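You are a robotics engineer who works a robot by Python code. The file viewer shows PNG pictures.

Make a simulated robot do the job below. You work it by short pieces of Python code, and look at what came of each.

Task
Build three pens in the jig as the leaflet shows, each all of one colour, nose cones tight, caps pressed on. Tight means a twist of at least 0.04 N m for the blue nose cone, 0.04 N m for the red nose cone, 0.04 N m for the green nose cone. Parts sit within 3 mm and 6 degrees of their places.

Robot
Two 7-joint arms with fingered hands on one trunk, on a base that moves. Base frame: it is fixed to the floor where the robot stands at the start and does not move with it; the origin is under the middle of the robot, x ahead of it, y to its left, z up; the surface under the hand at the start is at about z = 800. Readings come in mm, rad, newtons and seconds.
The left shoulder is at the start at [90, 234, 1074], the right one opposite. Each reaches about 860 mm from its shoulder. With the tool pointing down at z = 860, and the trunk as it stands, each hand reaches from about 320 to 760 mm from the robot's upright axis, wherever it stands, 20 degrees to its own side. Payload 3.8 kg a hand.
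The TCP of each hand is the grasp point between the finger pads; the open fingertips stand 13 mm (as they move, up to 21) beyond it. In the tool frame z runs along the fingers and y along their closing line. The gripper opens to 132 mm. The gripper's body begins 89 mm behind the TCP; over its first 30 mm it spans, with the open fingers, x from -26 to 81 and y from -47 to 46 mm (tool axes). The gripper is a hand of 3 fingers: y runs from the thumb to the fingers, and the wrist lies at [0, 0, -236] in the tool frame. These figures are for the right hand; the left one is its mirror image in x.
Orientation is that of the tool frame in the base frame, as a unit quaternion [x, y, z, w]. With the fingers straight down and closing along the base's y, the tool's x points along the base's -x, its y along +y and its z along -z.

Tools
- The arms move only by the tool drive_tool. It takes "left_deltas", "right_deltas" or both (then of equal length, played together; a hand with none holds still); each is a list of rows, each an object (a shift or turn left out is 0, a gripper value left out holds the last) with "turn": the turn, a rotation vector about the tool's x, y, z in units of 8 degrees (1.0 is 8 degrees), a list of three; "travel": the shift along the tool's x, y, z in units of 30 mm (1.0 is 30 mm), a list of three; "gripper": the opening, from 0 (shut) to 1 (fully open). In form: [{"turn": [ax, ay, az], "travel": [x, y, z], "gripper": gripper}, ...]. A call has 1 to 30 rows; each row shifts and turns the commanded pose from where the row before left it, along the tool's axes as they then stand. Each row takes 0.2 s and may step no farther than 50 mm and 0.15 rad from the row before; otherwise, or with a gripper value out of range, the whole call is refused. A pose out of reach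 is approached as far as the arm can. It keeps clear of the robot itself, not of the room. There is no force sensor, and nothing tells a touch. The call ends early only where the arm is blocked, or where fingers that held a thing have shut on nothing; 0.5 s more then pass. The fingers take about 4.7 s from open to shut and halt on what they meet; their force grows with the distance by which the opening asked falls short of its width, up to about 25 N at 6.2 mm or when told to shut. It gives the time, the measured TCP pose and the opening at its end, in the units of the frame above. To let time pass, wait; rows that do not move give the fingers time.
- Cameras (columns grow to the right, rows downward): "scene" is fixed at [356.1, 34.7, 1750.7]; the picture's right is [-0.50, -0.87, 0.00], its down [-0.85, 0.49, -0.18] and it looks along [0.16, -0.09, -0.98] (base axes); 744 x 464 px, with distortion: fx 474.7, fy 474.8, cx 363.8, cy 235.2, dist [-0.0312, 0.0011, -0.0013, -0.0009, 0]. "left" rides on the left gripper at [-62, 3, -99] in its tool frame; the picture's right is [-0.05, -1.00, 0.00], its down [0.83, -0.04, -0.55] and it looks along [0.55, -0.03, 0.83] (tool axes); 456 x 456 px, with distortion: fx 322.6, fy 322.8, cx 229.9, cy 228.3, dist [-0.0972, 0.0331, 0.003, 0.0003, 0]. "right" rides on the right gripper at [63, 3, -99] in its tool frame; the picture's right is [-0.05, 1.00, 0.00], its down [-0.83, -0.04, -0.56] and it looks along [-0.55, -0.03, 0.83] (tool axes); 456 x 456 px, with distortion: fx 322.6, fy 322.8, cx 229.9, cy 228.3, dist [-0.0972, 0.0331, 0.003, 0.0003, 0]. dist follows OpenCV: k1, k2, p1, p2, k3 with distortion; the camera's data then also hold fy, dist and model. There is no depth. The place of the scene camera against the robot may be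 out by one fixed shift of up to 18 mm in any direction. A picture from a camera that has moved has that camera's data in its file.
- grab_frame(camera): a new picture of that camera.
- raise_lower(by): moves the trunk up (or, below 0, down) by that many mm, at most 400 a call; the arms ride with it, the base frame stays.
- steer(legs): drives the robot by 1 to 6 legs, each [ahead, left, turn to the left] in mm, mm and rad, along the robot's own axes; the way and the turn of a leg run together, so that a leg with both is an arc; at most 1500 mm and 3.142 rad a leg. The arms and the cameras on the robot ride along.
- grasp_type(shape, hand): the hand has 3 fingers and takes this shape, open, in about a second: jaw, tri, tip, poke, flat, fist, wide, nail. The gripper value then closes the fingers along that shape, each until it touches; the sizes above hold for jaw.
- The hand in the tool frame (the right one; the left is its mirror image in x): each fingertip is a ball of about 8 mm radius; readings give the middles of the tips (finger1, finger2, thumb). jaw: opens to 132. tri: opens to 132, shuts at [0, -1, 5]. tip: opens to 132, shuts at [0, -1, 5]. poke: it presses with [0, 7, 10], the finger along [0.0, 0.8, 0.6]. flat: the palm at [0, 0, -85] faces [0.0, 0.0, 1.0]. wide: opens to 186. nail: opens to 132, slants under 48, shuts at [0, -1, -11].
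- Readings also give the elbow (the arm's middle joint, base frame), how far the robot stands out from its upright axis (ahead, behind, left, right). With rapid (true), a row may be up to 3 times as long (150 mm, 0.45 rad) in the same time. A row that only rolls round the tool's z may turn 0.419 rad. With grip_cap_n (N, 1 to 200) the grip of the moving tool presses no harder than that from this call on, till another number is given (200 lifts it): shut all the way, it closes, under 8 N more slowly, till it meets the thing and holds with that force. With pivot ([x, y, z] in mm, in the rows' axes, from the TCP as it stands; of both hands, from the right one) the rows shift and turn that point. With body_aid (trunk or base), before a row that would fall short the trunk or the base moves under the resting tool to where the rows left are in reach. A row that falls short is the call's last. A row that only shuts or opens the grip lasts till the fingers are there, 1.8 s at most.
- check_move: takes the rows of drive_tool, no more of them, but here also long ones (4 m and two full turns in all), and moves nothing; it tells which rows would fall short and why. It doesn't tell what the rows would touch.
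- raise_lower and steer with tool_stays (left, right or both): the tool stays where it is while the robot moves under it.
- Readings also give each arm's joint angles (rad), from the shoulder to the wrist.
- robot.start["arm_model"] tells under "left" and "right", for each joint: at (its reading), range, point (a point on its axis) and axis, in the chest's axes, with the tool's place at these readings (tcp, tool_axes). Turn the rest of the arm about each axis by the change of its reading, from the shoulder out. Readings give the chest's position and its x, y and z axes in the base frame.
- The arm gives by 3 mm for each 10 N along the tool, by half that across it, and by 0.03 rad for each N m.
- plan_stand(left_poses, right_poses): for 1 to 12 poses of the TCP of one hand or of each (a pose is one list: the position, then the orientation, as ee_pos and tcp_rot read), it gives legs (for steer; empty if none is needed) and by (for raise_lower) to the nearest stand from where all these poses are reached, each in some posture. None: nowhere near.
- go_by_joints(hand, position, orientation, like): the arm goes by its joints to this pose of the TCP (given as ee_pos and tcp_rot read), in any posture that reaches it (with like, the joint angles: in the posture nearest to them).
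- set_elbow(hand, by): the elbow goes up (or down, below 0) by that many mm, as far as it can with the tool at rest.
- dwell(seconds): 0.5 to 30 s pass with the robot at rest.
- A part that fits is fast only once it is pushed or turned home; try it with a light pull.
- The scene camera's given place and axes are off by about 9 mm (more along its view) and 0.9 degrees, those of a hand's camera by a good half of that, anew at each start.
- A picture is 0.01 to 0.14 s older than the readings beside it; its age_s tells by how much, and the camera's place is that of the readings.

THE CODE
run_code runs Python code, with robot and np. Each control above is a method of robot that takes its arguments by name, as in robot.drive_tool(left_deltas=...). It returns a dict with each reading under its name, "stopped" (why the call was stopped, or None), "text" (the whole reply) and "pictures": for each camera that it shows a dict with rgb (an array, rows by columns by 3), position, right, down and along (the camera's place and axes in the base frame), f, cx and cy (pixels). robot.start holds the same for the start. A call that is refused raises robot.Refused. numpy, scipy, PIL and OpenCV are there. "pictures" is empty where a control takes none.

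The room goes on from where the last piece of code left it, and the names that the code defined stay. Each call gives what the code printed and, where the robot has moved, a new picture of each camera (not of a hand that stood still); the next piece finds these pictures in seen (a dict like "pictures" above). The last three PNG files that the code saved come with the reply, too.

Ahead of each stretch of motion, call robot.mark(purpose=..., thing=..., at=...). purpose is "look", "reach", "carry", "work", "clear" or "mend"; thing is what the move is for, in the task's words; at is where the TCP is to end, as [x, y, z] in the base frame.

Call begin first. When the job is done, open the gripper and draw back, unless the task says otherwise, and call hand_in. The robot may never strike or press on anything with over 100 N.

Request:
begin()

```text
The code runs in /workdir/runs/start0.
clock: 0.0
left_ee_pos: [434.1, 60.1, 1019.5]
left_tcp_rot: [0.0, 1.0, -0.002, 0.0]
left_gripper_width: 131.8
left_shape: jaw
left_fingertips: [[-12.7, 73.7, 5.3], [11.6, 74.9, 5.2], [0.3, -75.0, 3.8]]
left_joint angles: [2.138, 0.888, -0.972, 1.826, -1.258, 1.906, -0.068]
left_elbow: [386.4, 336.7, 1144.9]
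right_ee_pos: [302.9, -217.0, 1113.8]
right_tcp_rot: [0.0, 1.0, 0.001, 0.0]
right_gripper_width: 132.0
right_shape: jaw
right_fingertips: [[12.2, 74.8, 5.3], [-12.0, 74.3, 3.8], [-0.2, -75.3, 3.5]]
right_joint angles: [0.648, 2.491, 0.517, 2.042, -0.496, 1.606, 2.431]
right_elbow: [99.3, -432.9, 1315.4]
trunk travel left (down, up): [-366.0, 116.0]
robot x, y, heading: [-4.4, 0.7, -0.001]
stands out: [522.0, 280.0, 402.0, 510.0]
chest position: [43.6, -0.2, 1065.2]
chest axes: [[0.8857, 0.0, -0.4643], [0.0, 1.0, 0.0], [0.4643, 0.0, 0.8857]]
at 0 s; pictures: scene, right, left
```

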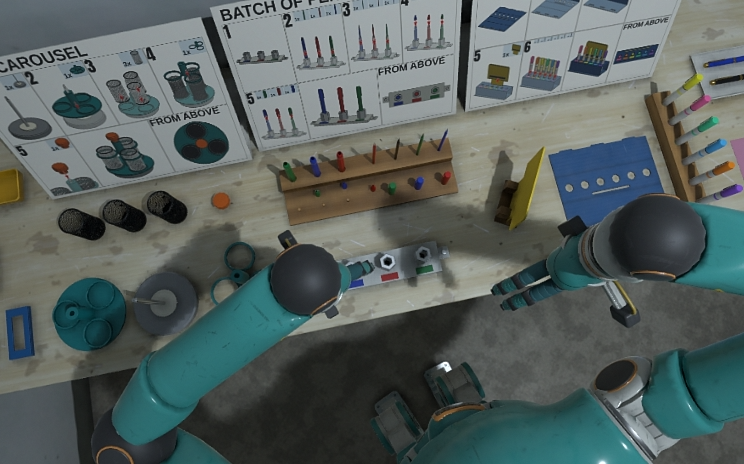

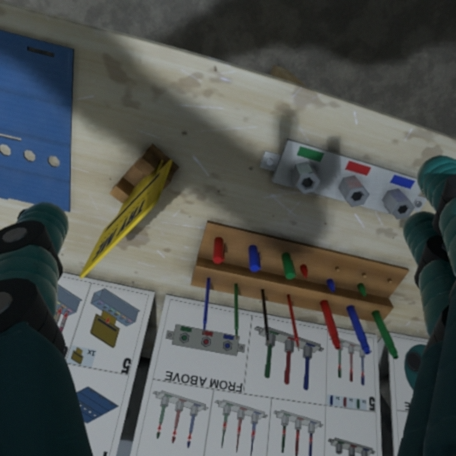

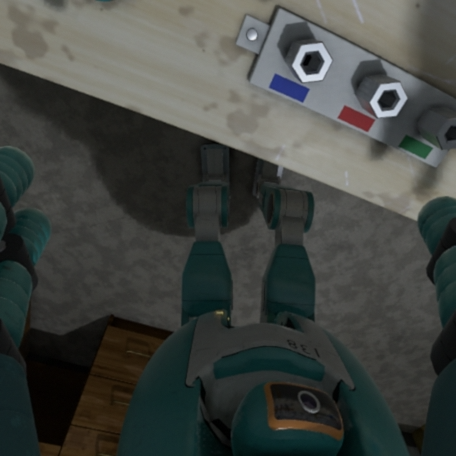

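```python
import cv2, os
from PIL import Image
print(robot.start.keys())
P=robot.start['pictures']
for k,v in P.items():
    print(k,{a:b for a,b in v.items() if a!='rgb'})
print(robot.start['arm_model'])
def crop(rgb,x0,y0,x1,y1,s,name,rot=0):
    im=cv2.resize(rgb[y0:y1,x0:x1],None,fx=s,fy=s,interpolation=cv2.INTER_CUBIC)
    if rot: im=np.rot90(im,rot)
    Image.fromarray(im).save(name)
crop(P['scene']['rgb'],200,0,480,160,5,'a.png')
crop(P['scene']['rgb'],260,115,480,305,6,'b.png')
crop(P['right']['rgb'],130,200,430,456,4,'c.png',2)
```

```text
dict_keys(['stopped', 'text', 'clock', 'left_ee_pos', 'left_tcp_rot', 'left_gripper_width', 'left_shape', 'left_fingertips', 'left_joint angles', 'left_elbow', 'right_ee_pos', 'right_tcp_rot', 'right_gripper_width', 'right_shape', 'right_fingertips', 'right_joint angles', 'right_elbow', 'trunk travel left (down, up)', 'robot x, y, heading', 'stands out', 'chest position', 'chest axes', 'pictures', 'arm_model'])
scene {'position': array([ 356.1,   34.7, 1750.7]), 'right': array([-0.5006, -0.8657,  0.    ]), 'down': array([-0.8513,  0.4922, -0.1817]), 'along': array([ 0.1573, -0.0909, -0.9834]), 'f': 474.7, 'cx': 363.8, 'cy': 235.2, 'fy': 474.8, 'dist': array([-0.0312,  0.0011, -0.0013, -0.0009,  0.    ]), 'model': 'radial', 'age_s': 0.09}
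right {'position': array([ 239.2, -213.3, 1212.4]), 'right': array([5.220e-02, 9.986e-01, 6.000e-04]), 'down': array([ 0.83  , -0.0437,  0.5561]), 'along': array([ 0.5553, -0.0286, -0.8312]), 'f': 322.6, 'cx': 229.9, 'cy': 228.3, 'fy': 322.8, 'dist': array([-0.0972,  0.0331,  0.003 ,  0.0003,  0.    ]), 'model': 'radial', 'age_s': 0.107}
left {'position': array([ 497.3,   64.1, 1118.3]), 'right': array([ 5.120e-02, -9.987e-01,  3.000e-04]), 'down': array([-0.8302, -0.0424,  0.5558]), 'along': array([-0.5552, -0.0287, -0.8313]), 'f': 322.6, 'cx': 229.9, 'cy': 228.3, 'fy': 322.8, 'dist': array([-0.0972,  0.0331,  0.003 ,  0.0003,  0.    ]), 'model': 'radial', 'age_s': 0.092}
{'left': {'at': [2.13768, 0.8882, -0.97145, 1.82596, -1.25891, 1.90555, -0.06842], 'range': [[-1.15192, 2.96706], [-0.40143, 2.56563], [-2.56563, 2.56563], [0.03491, 2.51327], [-2.86234, 2.86234], [-2.00713, 2.00713], [-3.00197, 3.00197]], 'point': [[20.0, 173.9, 0.0], [37.2, 233.6, 30.0], [105.1, 272.1, 87.1], [266.0, 336.2, 234.8], [277.5, 251.4, 286.0], [258.0, 60.8, 351.1], [283.6, 60.8, 302.4]], 'axis': [[0.0, -0.9553, -0.2955], [-0.5369, -0.2493, 0.8059], [-0.7019, -0.398, -0.5907], [0.7074, -0.2921, -0.6436], [0.0963, 0.9419, -0.3217], [0.8835, 0.068, 0.4635], [-0.4646, 0.0011, 0.8855]], 'slides': [False, False, False, False, False, False, False], 'tcp': [367.8, 60.5, 141.8], 'tool_axes': [[-0.8855, 0.0004, -0.4646], [0.0009, 1.0, -0.0008], [0.4646, -0.0011, -0.8855]]}, 'right': {'at': [0.64699, 2.49024, 0.51697, 2.04204, -0.4955, 1.60535, 2.43159], 'range': [[-1.15192, 2.96706], [-0.40143, 2.56563], [-2.56563, 2.56563], [0.03491, 2.51327], [-2.86234, 2.86234], [-2.00713, 2.00713], [-3.00197, 3.00197]], 'point': [[20.0, -173.9, 0.0], [32.3, -241.7, 3.9], [-1.6, -303.7, 70.0], [-67.2, -432.8, 245.6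], [-17.0, -370.5, 305.1], [96.5, -217.2, 372.6], [122.1, -217.2, 323.9]], 'axis': [[0.0, -0.9553, 0.2955], [-0.7979, -0.1781, -0.5759], [-0.35, -0.6409, 0.6832], [-0.821, 0.5611, 0.1058], [0.5609, 0.7577, 0.3336], [-0.6713, 0.652, -0.3524], [0.4649, 0.0, -0.8854]], 'slides': [False, False, False, False, False, False, False], 'tcp': [206.4, -217.2, 163.3], 'tool_axes': [[-0.8854, 0.0003, -0.4649], [0.0003, 1.0, 0.0002], [0.4649, 0.0, -0.8854]]}}
at 0 s; pictures: a.png, b.png, c.png
```

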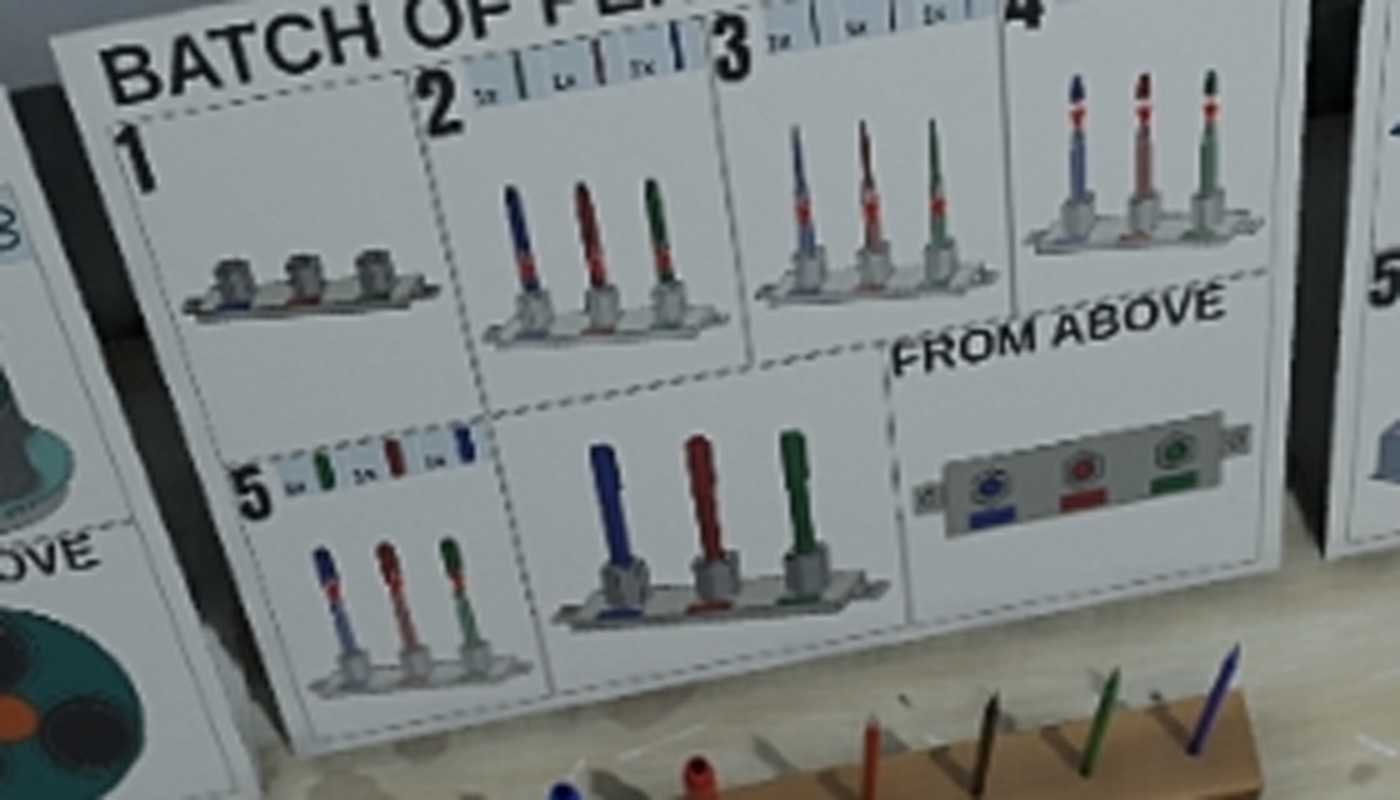

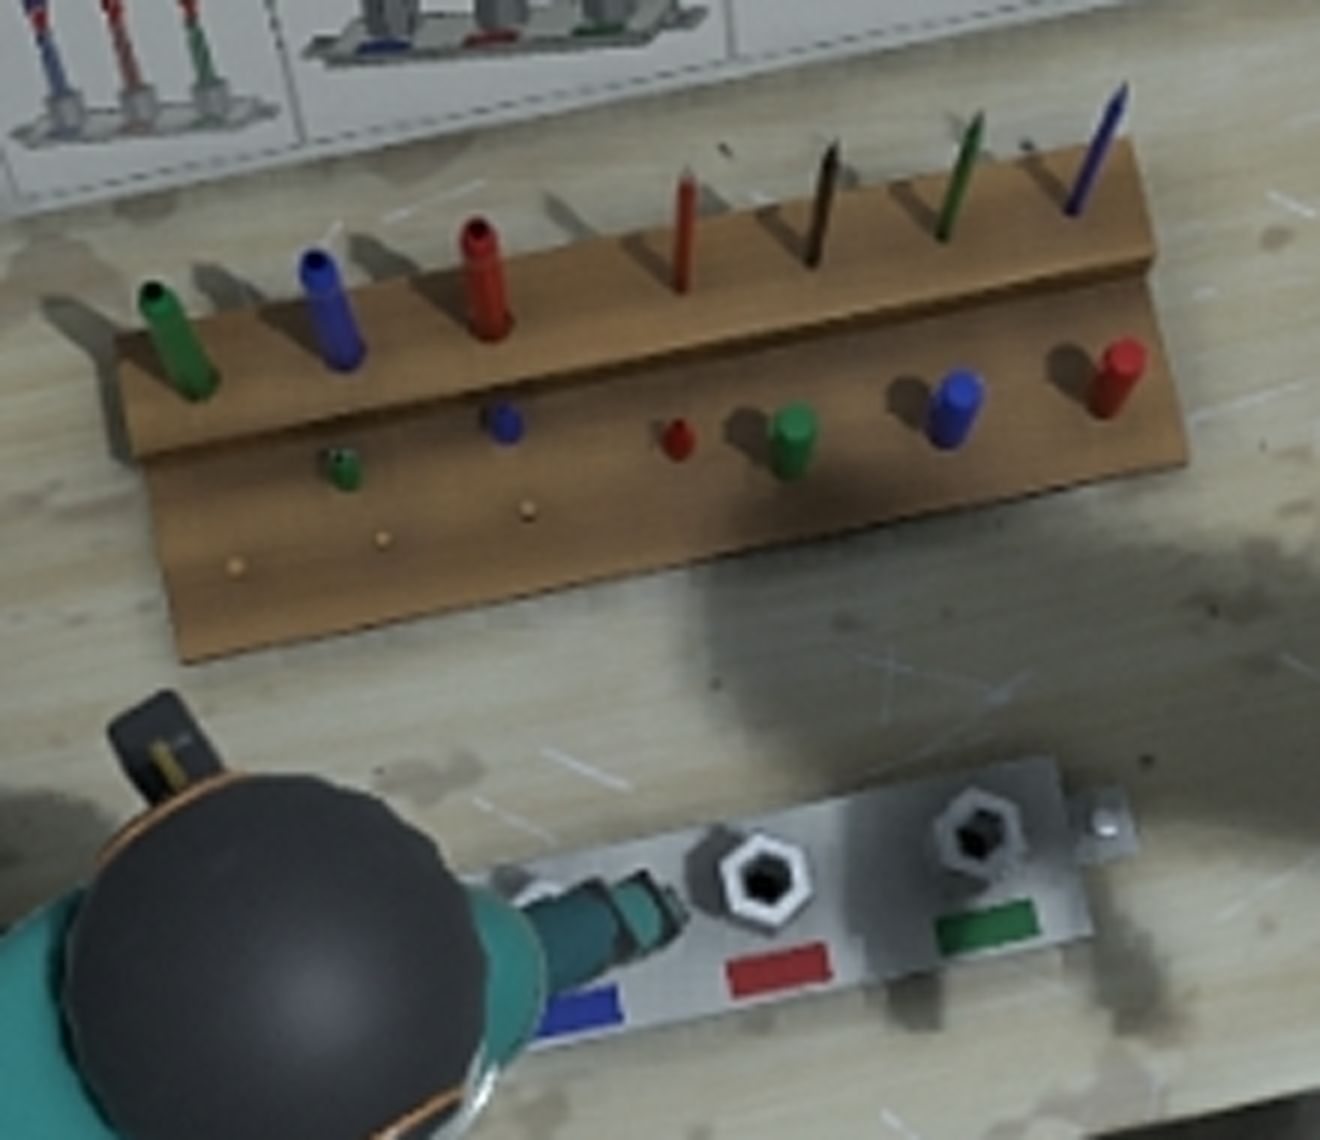

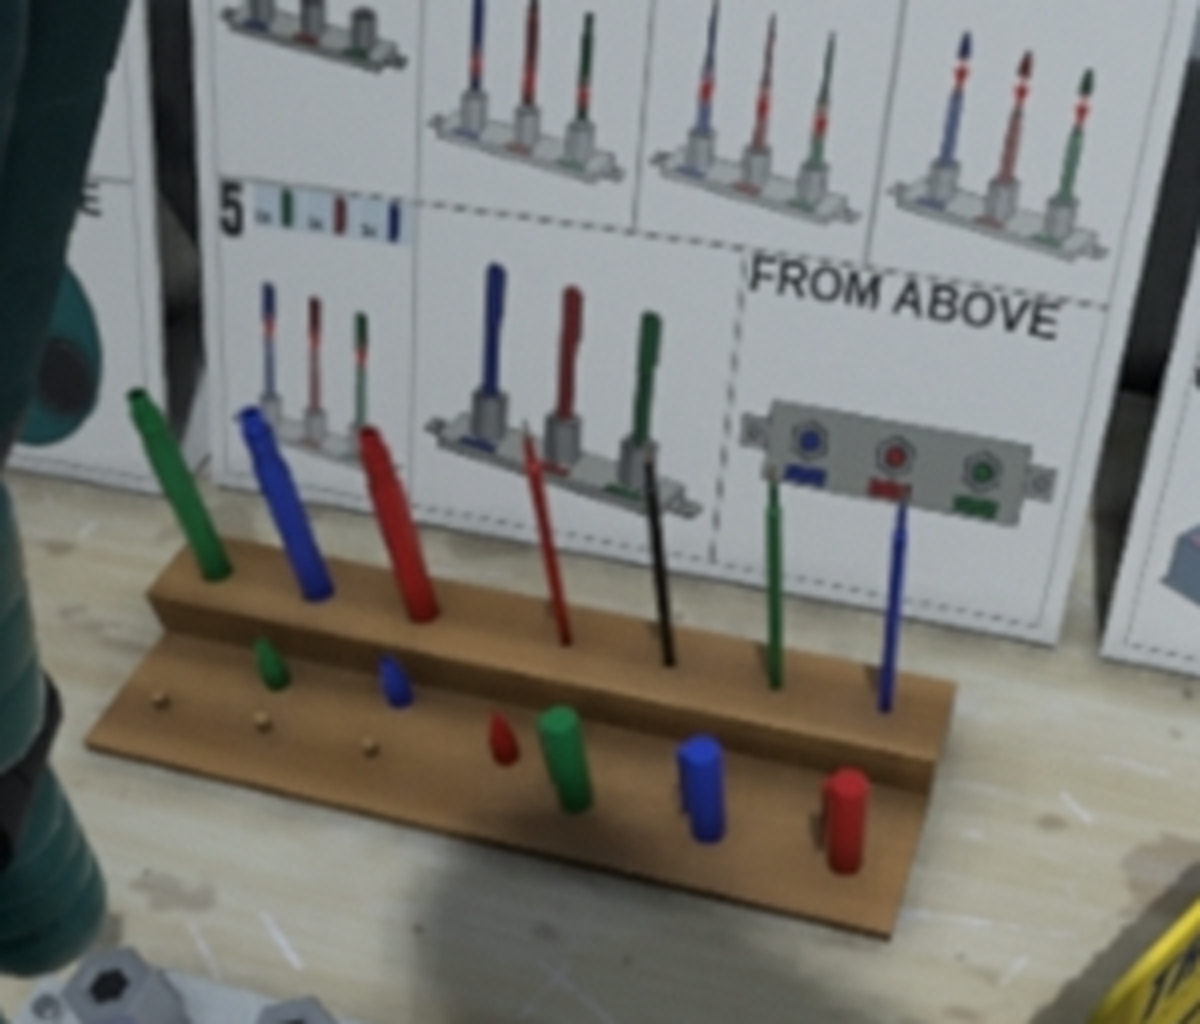

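```python
from scipy.spatial.transform import Rotation as Rot
def grab(cam,n=4):
    ims=[]
    for i in range(n):
        r=robot.grab_frame(camera=cam); p=r['pictures'][cam]; ims.append(p['rgb'].astype(float))
    p=dict(p); p['rgb']=np.clip(np.mean(ims,0)+.5,0,255).astype(np.uint8); p['rd']={k:v for k,v in r.items() if k!='pictures'}
    return p
def Kof(p): return np.array([[p['f'],0,p['cx']],[0,p['fy'],p['cy']],[0,0,1]])
def Rof(p): return np.array([p['right'],p['down'],p['along']]).T
def ray(p,uv):
    n=cv2.undistortPointsIter(np.array([[uv]],float),Kof(p),np.array(p['dist'],float),None,None,(3,50,1e-9))[0,0]
    d=Rof(p)@np.array([n[0],n[1],1]); return np.array(p['position'],float),d/np.linalg.norm(d)
def proj(p,X):
    X=np.atleast_2d(np.array(X,float)); c=(X-p['position'])@Rof(p)
    uv,_=cv2.projectPoints(c,np.zeros(3),np.zeros(3),Kof(p),np.array(p['dist'],float)); return uv[:,0].squeeze()
def onz(p,uv,z):
    o,d=ray(p,uv); return o+d*(z-o[2])/d[2]
def tri(obs):
    A=np.zeros((3,3));b=np.zeros(3)
    for p,uv in obs:
        o,d=ray(p,uv);M=np.eye(3)-np.outer(d,d);A+=M;b+=M@o
    X=np.linalg.solve(A,b); return X,[np.round(proj(p,X)-uv,1) for p,uv in obs]
def zoom(p,x0,y0,x1,y1,s,name,step=10,gain=1.0,pts=None):
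    rgb=p['rgb'] if isinstance(p,dict) else p
    x0=int(max(0,x0));y0=int(max(0,y0));x1=int(min(rgb.shape[1],x1));y1=int(min(rgb.shape[0],y1))
    im=cv2.resize(rgb[y0:y1,x0:x1],None,fx=s,fy=s,interpolation=cv2.INTER_CUBIC)
    im=np.clip(255*(im/255.)**(1/gain),0,255).astype(np.uint8).copy()
    for x in range((x0//step+1)*step,x1,step):
        X=int((x-x0+.5)*s); cv2.line(im,(X,0),(X,8),(255,255,0),1); cv2.putText(im,str(x),(X-12,20),0,.38,(255,255,0),1)
        for y in range((y0//step+1)*step,y1,step):
            cv2.circle(im,(X,int((y-y0+.5)*s)),1,(255,255,0),-1)
    for y in range((y0//step+1)*step,y1,step):
        Y=int((y-y0+.5)*s); cv2.line(im,(0,Y),(8,Y),(255,255,0),1); cv2.putText(im,str(y),(10,Y+4),0,.38,(255,255,0),1)
    if pts is not None:
        for q in np.atleast_2d(pts):
            cv2.circle(im,(int(round((q[0]-x0+.5)*s)),int(round((q[1]-y0+.5)*s))),1,(255,0,255),-1)
    Image.fromarray(im).save(name)
S0=grab('scene',8);R0=grab('right',8);L0=grab('left',8)
print(S0['rd']['text'])
zoom(S0,270,120,470,300,6,'a.png',gain=1.3)
zoom(R0,185,130,425,370,5,'b.png',gain=1.3)
zoom(L0,230,0,456,180,5,'c.png',gain=1.3)
```

```text
taken
at 0 s; pictures: a.png, b.png, c.png
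```

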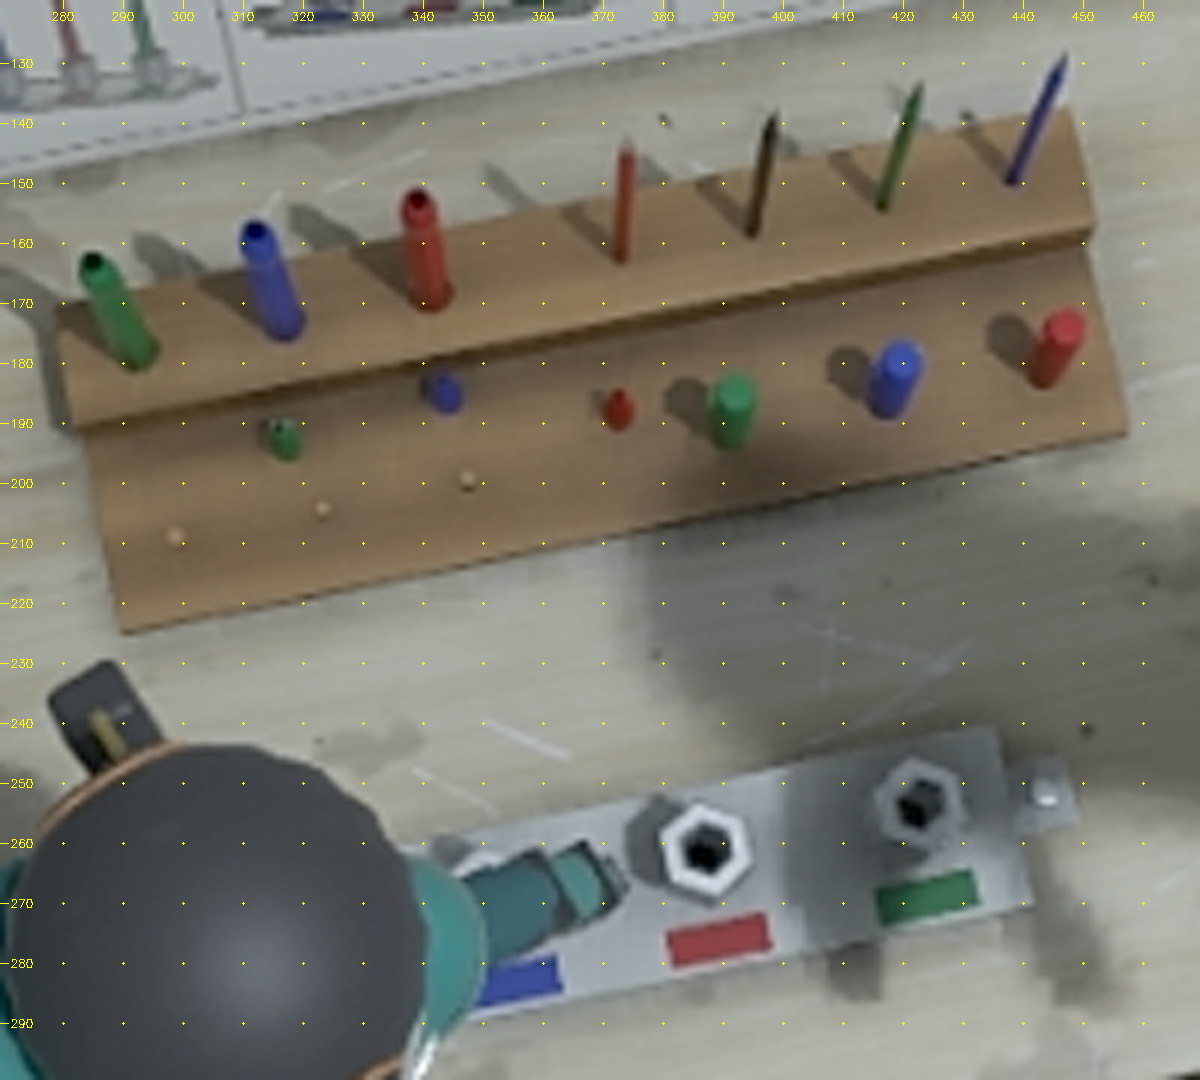

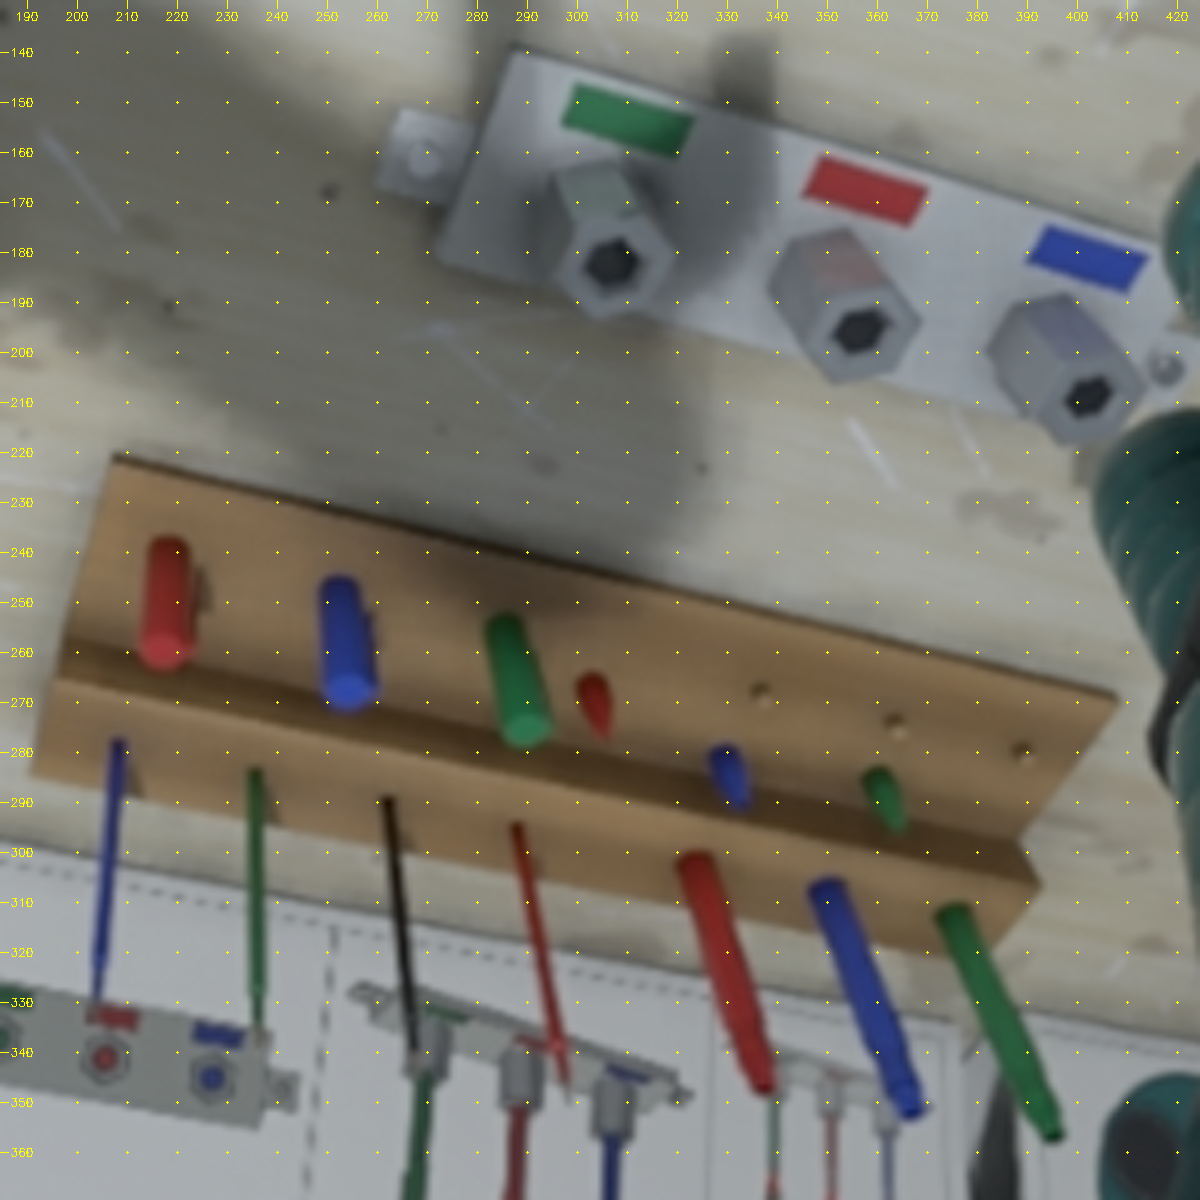

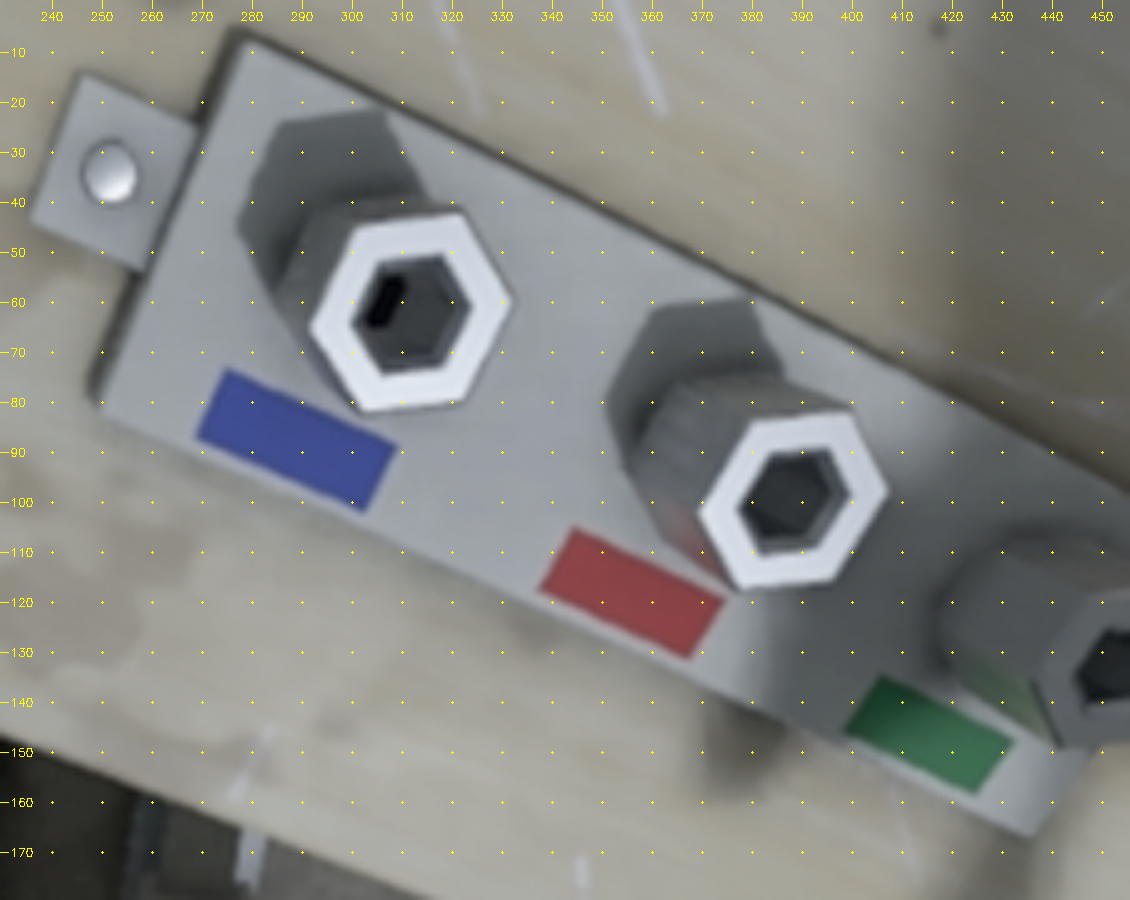

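```python
def Z(x0,y0,s): return lambda X,Y: np.array([x0+X/s-.5,y0+Y/s-.5])
zs,zr,zl=Z(270,120,6),Z(185,130,5),Z(230,0,5)
S={'sockR':(707,852),'sockG':(919,804),'boltR':(1045,793),'lr1':(668,934),'lr2':(765,913),'lr3':(772,947),'lr4':(675,968),
'lg1':(877,890),'lg2':(973,870),'lg3':(980,904),'lg4':(883,925),'lb2':(556,956),'lb3':(563,992),
'barG':(93,262),'barB':(255,231),'barR':(418,199),'refR':(628,137),'refK':(776,110),'refG':(922,82),'refB':(1066,53),
'peg1':(176,536),'peg2':(323,508),'peg3':(468,479),'rk1':(122,631),'rk2':(1127,431),'rk3':(1093,228),'rk4':(1070,107),'rk5':(77,420),
'capG':(734,392),'capB':(903,359),'capR':(1065,327),'conG':(279,427),'conB':(440,378),'conR':(619,393),'j1':(1034,903),'j2':(996,727),
'rbR':(621,260),'rbK':(752,234),'rbG':(883,207),'rbB':(1011,182)}
R={'sockG':(612,264),'sockR':(860,331),'sockB':(1089,396),'boltR':(423,158),'boltL':(1165,367),
'lg3':(577,83),'lg4':(695,117),'lg1':(679,158),'lg2':(561,123),'lr3':(820,154),'lr4':(930,187),'lr1':(910,228),'lr2':(803,194),
'lb3':(1047,224),'lb4':(1150,256),'lb1':(1128,293),'lb2':(1027,262),'rk2':(113,460),'rk1':(1119,699),'rk5':(1042,886),'rk3':(55,680),'rk4':(31,776),
'peg3':(762,697),'peg2':(897,730),'peg1':(1024,757),'capR':(165,651),'capB':(349,692),'capG':(527,730),'conR':(604,738),'conB':(741,806),'conG':(899,829),
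'refB':(97,1015),'refG':(258,1043),'refK':(416,1072),'refR':(569,1102),'barR':(763,1086),'barB':(911,1111),'barG':(1051,1134),'j1':(513,51),'j2':(437,257),
'rbR':(517,826),'rbK':(388,800),'rbG':(255,771),'rbB':(118,742)}
L={'sockB':(411,313),'sockR':(794,501),'boltL':(110,173),'lb1':(227,368),'lb2':(398,446),'lb3':(365,513),'lb4':(195,437),
'lr1':(574,526),'lr2':(726,599),'lr3':(690,660),'lr4':(538,590),'lg1':(881,674),'lg2':(1014,741),'lg3':(976,795),'lg4':(845,731),'j1':(1033,838)}
S0['cam']='scene';R0['cam']='right';L0['cam']='left'
OBS=[]
for p,D,z in((S0,S,zs),(R0,R,zr),(L0,L,zl)):
    for k,v in D.items(): OBS.append((p,k,z(*v),0.5))
from scipy.optimize import least_squares
CAL={c:np.zeros(6) for c in('scene','left','right')}
def corr(p,cal=None):
    c=(CAL if cal is None else cal)[p['cam']]; q=dict(p); R0_=Rof(p)
    U,_,Vt=np.linalg.svd(R0_); R0_=U@Vt
    Rn=R0_@Rot.from_rotvec(c[3:]).as_matrix(); q['position']=p['position']+R0_@c[:3]
    q['right'],q['down'],q['along']=Rn.T; return q
def bundle(verbose=True):
    global CAL,PT
    names=sorted({k for p,k,uv,s in OBS if sum(1 for o in OBS if o[1]==k)>1})
    X0=[tri([(corr(p),uv) for p,k,uv,s in OBS if k==n])[0] for n in names]
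    cams=['scene','left','right'];sg={'scene':[10]*3+[.01]*3,'left':[3]*3+[.006]*3,'right':[3]*3+[.006]*3}
    groups={}
    for p,k,uv,s in OBS:
        if k in names: groups.setdefault(id(p),[p,[],[],[]]); g=groups[id(p)]; g[1].append(names.index(k)); g[2].append(uv); g[3].append(s)
    def f(x):
        cal={c:x[6*i:6*i+6] for i,c in enumerate(cams)};X=x[18:].reshape(-1,3);r=[cal[c]/sg[c] for c in cams]
        for p,ix,uv,s in groups.values(): r.append(((proj(corr(p,cal),X[ix])-np.array(uv))/np.array(s)[:,None]).ravel())
        return np.concatenate(r)
    s=least_squares(f,np.concatenate([CAL[c] for c in cams]+X0),loss='soft_l1',f_scale=2,x_scale='jac')
    CAL={c:s.x[6*i:6*i+6] for i,c in enumerate(cams)};PT=dict(zip(names,s.x[18:].reshape(-1,3)))
    print('rms',np.sqrt(np.mean(s.fun**2)),{c:np.round(v,4) for c,v in CAL.items()})
    if verbose:
        for n in names: print(n,PT[n].round(1))
np.set_printoptions(suppress=True,linewidth=160)
bundle()
```

```text
rms 0.3587137280239858 {'scene': array([-4.4157, -7.1473,  2.1989,  0.0046, -0.0026,  0.0063]), 'left': array([-2.2399,  1.3852,  4.8739, -0.0021, -0.0017, -0.0011]), 'right': array([-1.8993,  4.5211, -0.5702, -0.0061, -0.0015,  0.0026])}
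barB [671.8 -32.5 928.1]
barG [688.1  14.7 928.2]
barR [655.6 -80.  927.9]
boltL [484.5  48.4 813.1]
boltR [ 409.9 -172.3  813.6]
capB [ 551.2 -197.1  863.7]
capG [ 569.8 -144.7  862.8]
capR [ 534.2 -248.9  862.3]
conB [628.7 -67.6 840.3]
conG [640.6 -13.4 842.6]
conR [ 593.7 -116.   842.3]
j1 [ 380.3 -149.8  817.2]
j2 [ 436.7 -168.9  818.8]
lb1 [456.   26.5 819.7]
lb2 [445.2  -4.8 819.5]
lb3 [433.6  -1.1 819.2]
lb4 [444.5  30.6 819.3]
lg1 [ 411.1 -105.5  818.3]
lg2 [ 400.2 -137.1  818.1]
lg3 [ 389.  -133.3  818.6]
lg4 [ 399.7 -102.   818.4]
lr1 [433.7 -39.5 818.5]
lr2 [422.8 -70.8 818.6]
lr3 [411.3 -67.3 818.5]
lr4 [421.9 -35.7 818.1]
peg1 [630.6  34.4 822.7]
peg2 [614.  -13.  823.8]
peg3 [598.5 -60.  821.6]
rbB [ 591.7 -268.9  836.7]
rbG [ 605.6 -226.2  837.9]
rbK [ 619.6 -183.4  839.1]
rbR [ 634.  -140.8  839.2]
refB [ 591.6 -269.2  942.4]
refG [ 605.7 -227.1  942.3]
refK [ 620.1 -184.4  943. ]
refR [ 634.9 -141.6  944.3]
rk1 [612.9  66.1 815.7]
rk2 [ 501.7 -263.5  811.6]
rk3 [ 564.1 -285.1  837.3]
rk4 [ 603.5 -298.7  838.7]
rk5 [676.4  44.2 840.1]
sockB [469.7   4.1 851.5]
sockG [ 425.8 -128.   849.1]
sockR [447.  -62.3 851.6]
at 0 s; pictures: none, as the robot has not moved
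```

```python
Sc,Rc,Lc=corr(S0),corr(R0),corr(L0)
U=PT['barG']-PT['refB'];U[2]=0;U/=np.linalg.norm(U);N=np.array([U[1],-U[0],0]);print(U,N,np.degrees(np.arctan2(N[1],N[0])))
nu=lambda X:np.round([X@N,X@U,X[2]],1)
for k in PT: print(k,nu(PT[k]),end='; ')
print()
print('edge',[nu(onz(Lc,uv,808)) for uv in[(0,65),(200,140),(410,218)]])
print('feet',[onz(Lc,uv,60).round() for uv in[(214,145),(268,160)]],[onz(Sc,uv,60).round() for uv in[(385,397),(435,367)]])
print('leaflet bottom',[nu(onz(Sc,uv,808)) for uv in[(260,151),(456,113)]])
zoom(S0,190,0,620,260,3,'a.png',step=20,gain=1.2)
zoom(R0,0,120,456,456,3,'b.png',step=20,gain=1.2)
def qdown(yaw): return (Rot.from_euler('z',yaw,degrees=True)*Rot.from_quat([0,1,0,0])).as_quat().tolist()
lp=[list(PT[k][:2])+[z]+qdown(-18) for k,z in[('barG',910),('barG',990),('barR',990),('conR',835),('conG',835),('sockG',920),('sockB',1000)]]
print(robot.plan_stand(left_poses=lp)['text'])
print(robot.plan_stand(right_poses=lp)['text'])
```

```text
[0.32176627 0.94681913 0.        ] [ 0.94681913 -0.32176627  0.        ] -18.769774905563487
barB [646.6 185.4 928.1]; barG [646.8 235.3 928.2]; barR [646.4 135.2 927.9]; boltL [443.2 201.7 813.1]; boltR [443.6 -31.3 813.6]; capB [585.4  -9.3 863.7]; capG [586.1  46.4 862.8]; capR [585.8 -63.8 862.3]; conB [617.  138.2 840.3]; conG [610.9 193.4 842.6]; conR [599.4  81.2 842.3]; j1 [408.3 -19.4 817.2]; j2 [467.8 -19.4 818.8]; lb1 [423.2 171.9 819.7]; lb2 [423.1 138.7 819.5]; lb3 [410.9 138.5 819.2]; lb4 [411.  172.  819.3]; lg1 [423.2  32.4 818.3]; lg2 [423.   -1.1 818.1]; lg3 [411.2  -1.  818.6]; lg4 [411.2  32.  818.4]; lr1 [423.3 102.1 818.5]; lr2 [423.1  69.  818.6]; lr3 [411.   68.6 818.5]; lr4 [410.9 102.  818.1]; peg1 [586.  235.5 822.7]; peg2 [585.5 185.3 823.8]; peg3 [585.9 135.8 821.6]; rbB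 [646.7 -64.2 836.7]; rbG [646.1 -19.4 837.9]; rbK [645.7  25.7 839.1]; rbR [645.6  70.7 839.2]; refB [646.8 -64.6 942.4]; refG [646.6 -20.1 942.3]; refK [646.5  24.9 943. ]; refR [646.7  70.2 944.3]; rk1 [559.1 259.8 815.7]; rk2 [559.9 -88.1 811.6]; rk3 [625.8 -88.5 837.3]; rk4 [667.5 -88.6 838.7]; rk5 [626.2 259.5 840.1]; sockB [443.4 155.  851.5]; sockG [444.4  15.8 849.1]; sockR [443.3  84.9 851.6]; 
edge [array([342.3, 403. , 808. ]), array([339.7, 211.1, 808. ]), array([344.7, -41.7, 808. ])]
feet [array([122., 103.,  60.]), array([ 78., -86.,  60.])] [array([122., 100.,  60.]), array([ 120., -100.,   60.])]
leaflet bottom [array([729.3, 294.7, 808. ]), array([ 729.2, -127.5,  808. ])]
legs: [[75.0, -150.0, 0.0], [0.0, 0.0, -0.262]]
by: 0.0
legs: [[150.0, 225.0, 0.0]]
by: 0.0
at 0 s; pictures: scene, a.png, b.png
```

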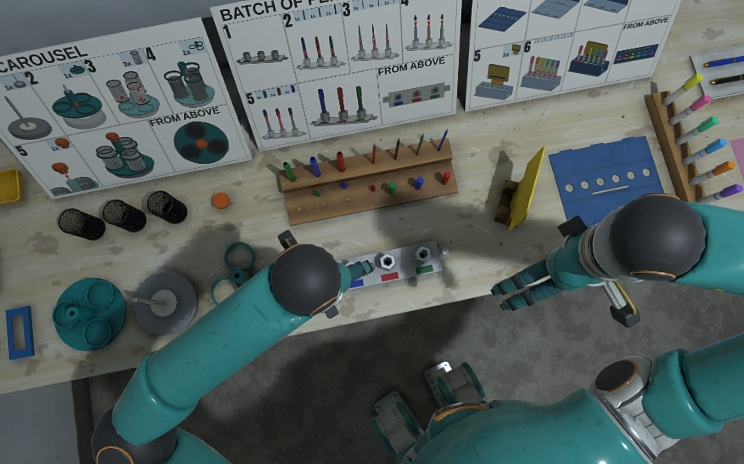

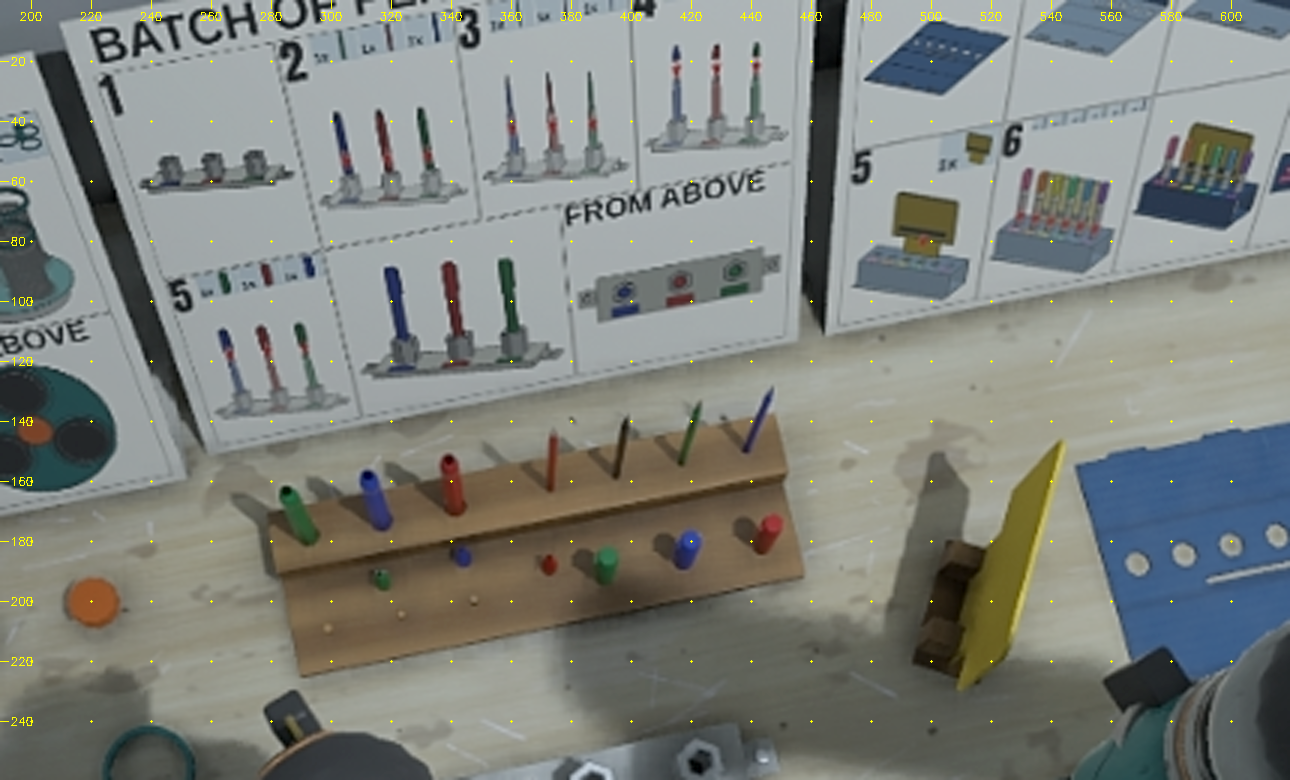

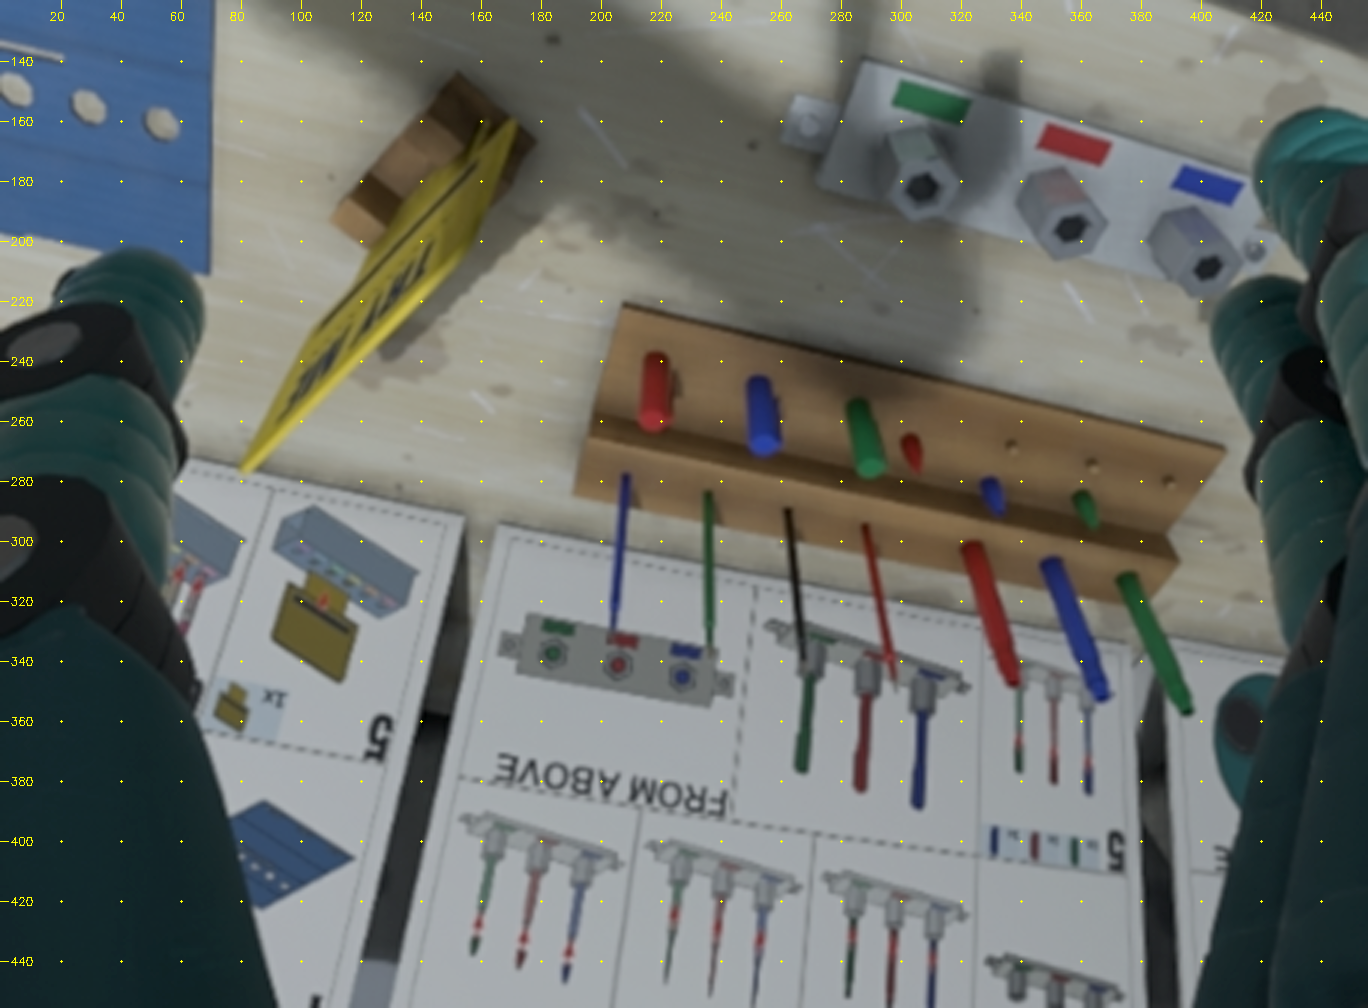

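```python
AM=robot.start['arm_model']
TH=np.arctan2(N[1],N[0]); RT=Rot.from_euler('z',TH).as_matrix()
W=lambda n,u,z:RT@np.array([n,u,z],float)
o,d=ray(Sc,(210,8)); print('leaflet top',nu(o+d*(294.7-o@U)/(d@U)))
X,e=tri([(Sc,np.array([543.,147.])),(Rc,np.array([81.,277.]))]);print('sign far top',nu(X),e)
print('sign near top',nu(onz(Sc,(526,212),X[2])),nu(onz(Rc,(154,203),X[2])))
def rodr(a,t):
    K=np.array([[0,-a[2],a[1]],[a[2],0,-a[0]],[-a[1],a[0],0]]);return np.eye(3)+np.sin(t)*K+(1-np.cos(t))*K@K
def fk(h,q):
    m=AM[h];R=np.eye(3);t=np.zeros(3);ps=[];ax=[]
    for i in range(7):
        a=np.array(m['axis'][i]);a/=np.linalg.norm(a);p=np.array(m['point'][i])
        ps.append(R@p+t);ax.append(R@a);Ri=rodr(a,q[i]-m['at'][i]);t=t+R@(p-Ri@p);R=R@Ri
    return R@np.array(m['tcp'])+t,R@np.array(m['tool_axes']).T,np.array(ps),np.array(ax)
def ik(h,p,R,q0,it=80):
    lo,hi=np.array(AM[h]['range']).T;q=np.array(q0,float);mid=(lo+hi)/2;hw=(hi-lo)/2
    for k in range(it):
        t,Rc_,ps,ax=fk(h,q);e=np.r_[(p-t)/300,Rot.from_matrix(R@Rc_.T).as_rotvec()]
        J=np.vstack([np.cross(ax,t-ps).T/300,ax.T]);Jp=J.T@np.linalg.inv(J@J.T+1e-3*np.eye(6))
        g=-((q-mid)/hw)**5*0.3*(k<it-10)
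        dq=Jp@e+(np.eye(7)-Jp@J)@g;dq*=min(1,.4/np.abs(dq).max());q=np.clip(q+dq,lo,hi)
    return q,np.linalg.norm(e),np.min(np.minimum(q-lo,hi-q)),ps[3]
CR0=np.array(robot.start['chest axes']).T;CP0=np.array(robot.start['chest position'])-[-4.4,.7,0]
# table-frame orientations
def Rdown(yaw): return Rot.from_euler('z',yaw,degrees=True).as_matrix()@np.diag([-1.,1,-1])
def Rside(head,tilt): return Rot.from_euler('z',head,degrees=True).as_matrix()@Rot.from_euler('y',-(90-tilt),degrees=True).as_matrix()@np.diag([-1.,1,-1])
def test(h,stand,poses):
    q=AM[h]['at']
    for nm,p,R in poses:
        q,e,m,el=ik(h,CR0.T@(np.array(p,float)-CP0-[stand[0],stand[1],0]),CR0.T@R,q)
        print('  ',nm,'err %.3f margin %.2f'%(e,m),q.round(2),(CR0@el+CP0).round())
for st in[(20,-40),(60,-40)]:
    print(st)
    test('left',st,[('barG',(646,235,905),Rdown(0)),('barRup',(646,135,1010),Rdown(0)),('jigB',(443,155,1000),Rdown(0)),('jigG',(443,16,960),Rdown(0)),('conR',(599,81,830),Rdown(0)),('capR',(586,-64,850),Rdown(0))])
    test('right',st,[('refB',(646,-64,915),Rside(20,20)),('refR',(646,70,915),Rside(20,25)),('jigB',(443,155,1050),Rside(60,20)),('jigB',(443,155,965),Rside(60,20)),('jigG',(443,16,1050),Rside(60,20)),('jigG',(443,16,965),Rside(60,20)),('jigG',(443,16,965),Rside(75,20))])
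```

```text
leaflet top [ 874.7  294.7 1073.9]
sign far top [ 573.1 -219.3  957.7] [array([-0.,  0.]), array([-0.1,  0. ])]
sign near top [ 465.2 -158.3  957.7] [ 458.7 -153.7  957.7]
(20, -40)
   barG err 0.000 margin 0.47 [ 2.12  1.15 -1.55  1.25 -1.31  1.53 -1.02] [ 358.  408. 1145.]
   barRup err 0.000 margin 0.32 [ 2.37  0.93 -1.6   1.09 -1.19  1.69 -0.91] [ 376.  333. 1201.]
   jigB err 0.000 margin 0.34 [ 2.31  1.41 -1.34  2.07 -1.12  1.67 -0.37] [ 292.  460. 1195.]
   jigG err 0.000 margin 0.48 [ 2.33  0.99 -1.4   1.98 -1.19  1.53 -0.08] [ 371.  351. 1197.]
   conR err 0.000 margin 0.61 [ 2.06  0.92 -1.54  1.49 -1.41  1.4  -0.58] [ 394.  351. 1113.]
   capR err 0.000 margin 0.58 [ 2.18  0.56 -1.55  1.26 -1.35  1.43 -0.44] [ 415.  232. 1122.]
   refB err 0.517 margin 0.00 [-1.15  2.57  1.67  2.01 -2.86  1.08  3.  ] [ 313. -430. 1119.]
   refR err 1.218 margin 0.00 [-1.15  2.57  1.76  1.99 -2.74  1.42  3.  ] [ 313. -430. 1122.]
   jigB err 0.757 margin 0.00 [-0.84  2.57  1.74  2.24 -2.53  0.86  3.  ] [ 304. -414. 1183.]
   jigB err 0.892 margin 0.00 [-1.11  2.57  1.72  2.31 -2.81  0.96  3.  ] [ 313. -428. 1130.]
   jigG err 0.000 margin 0.05 [-0.95  2.51  1.74  2.39 -2.45  0.59  2.86] [ 298. -433. 1164.]
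   jigG err 0.052 margin 0.00 [-1.15  2.57  1.65  2.41 -2.86  0.63  3.  ] [ 313. -431. 1119.]
   jigG err 0.054 margin 0.00 [-1.15  2.52  1.63  2.25 -2.46  0.18  2.5 ] [ 304. -441. 1122.]
(60, -40)
   barG err 0.000 margin 0.48 [ 2.11  1.26 -1.52  1.48 -1.33  1.52 -0.9 ] [ 335.  437. 1148.]
   barRup err 0.000 margin 0.33 [ 2.38  1.05 -1.56  1.34 -1.18  1.67 -0.78] [ 360.  366. 1205.]
   jigB err 0.000 margin 0.30 [ 2.29  1.46 -1.27  2.21 -1.07  1.67 -0.27] [ 279.  472. 1193.]
   jigG err 0.000 margin 0.40 [ 2.33  1.   -1.36  2.11 -1.17  1.52  0.04] [ 368.  355. 1199.]
   conR err 0.000 margin 0.62 [ 2.05  0.99 -1.52  1.68 -1.43  1.39 -0.45] [ 384.  372. 1117.]
   capR err 0.000 margin 0.60 [ 2.18  0.62 -1.54  1.46 -1.37  1.41 -0.29] [ 414.  250. 1129.]
   refB err 0.473 margin 0.00 [-1.15  2.57  1.66  2.15 -2.86  1.19  3.  ] [ 313. -430. 1119.]
   refR err 1.207 margin 0.00 [-1.15  2.57  1.78  2.11 -2.73  1.55  3.  ] [ 313. -430. 1122.]
   jigB err 0.800 margin 0.00 [-0.85  2.57  1.81  2.36 -2.52  1.02  3.  ] [ 304. -415. 1184.]
   jigB err 0.955 margin 0.00 [-1.11  2.57  1.75  2.44 -2.81  1.15  3.  ] [ 313. -428. 1129.]
   jigG err 0.004 margin 0.00 [-0.94  2.51  1.78  2.51 -2.49  0.71  2.96] [ 298. -432. 1167.]
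   jigG err 0.117 margin 0.00 [-1.15  2.57  1.68  2.51 -2.86  0.77  3.  ] [ 313. -430. 1119.]
   jigG err 0.050 margin 0.00 [-1.15  2.5   1.62  2.39 -2.75  0.28  2.79] [ 300. -446. 1123.]
at 0 s; pictures: none, as the robot has not moved
```

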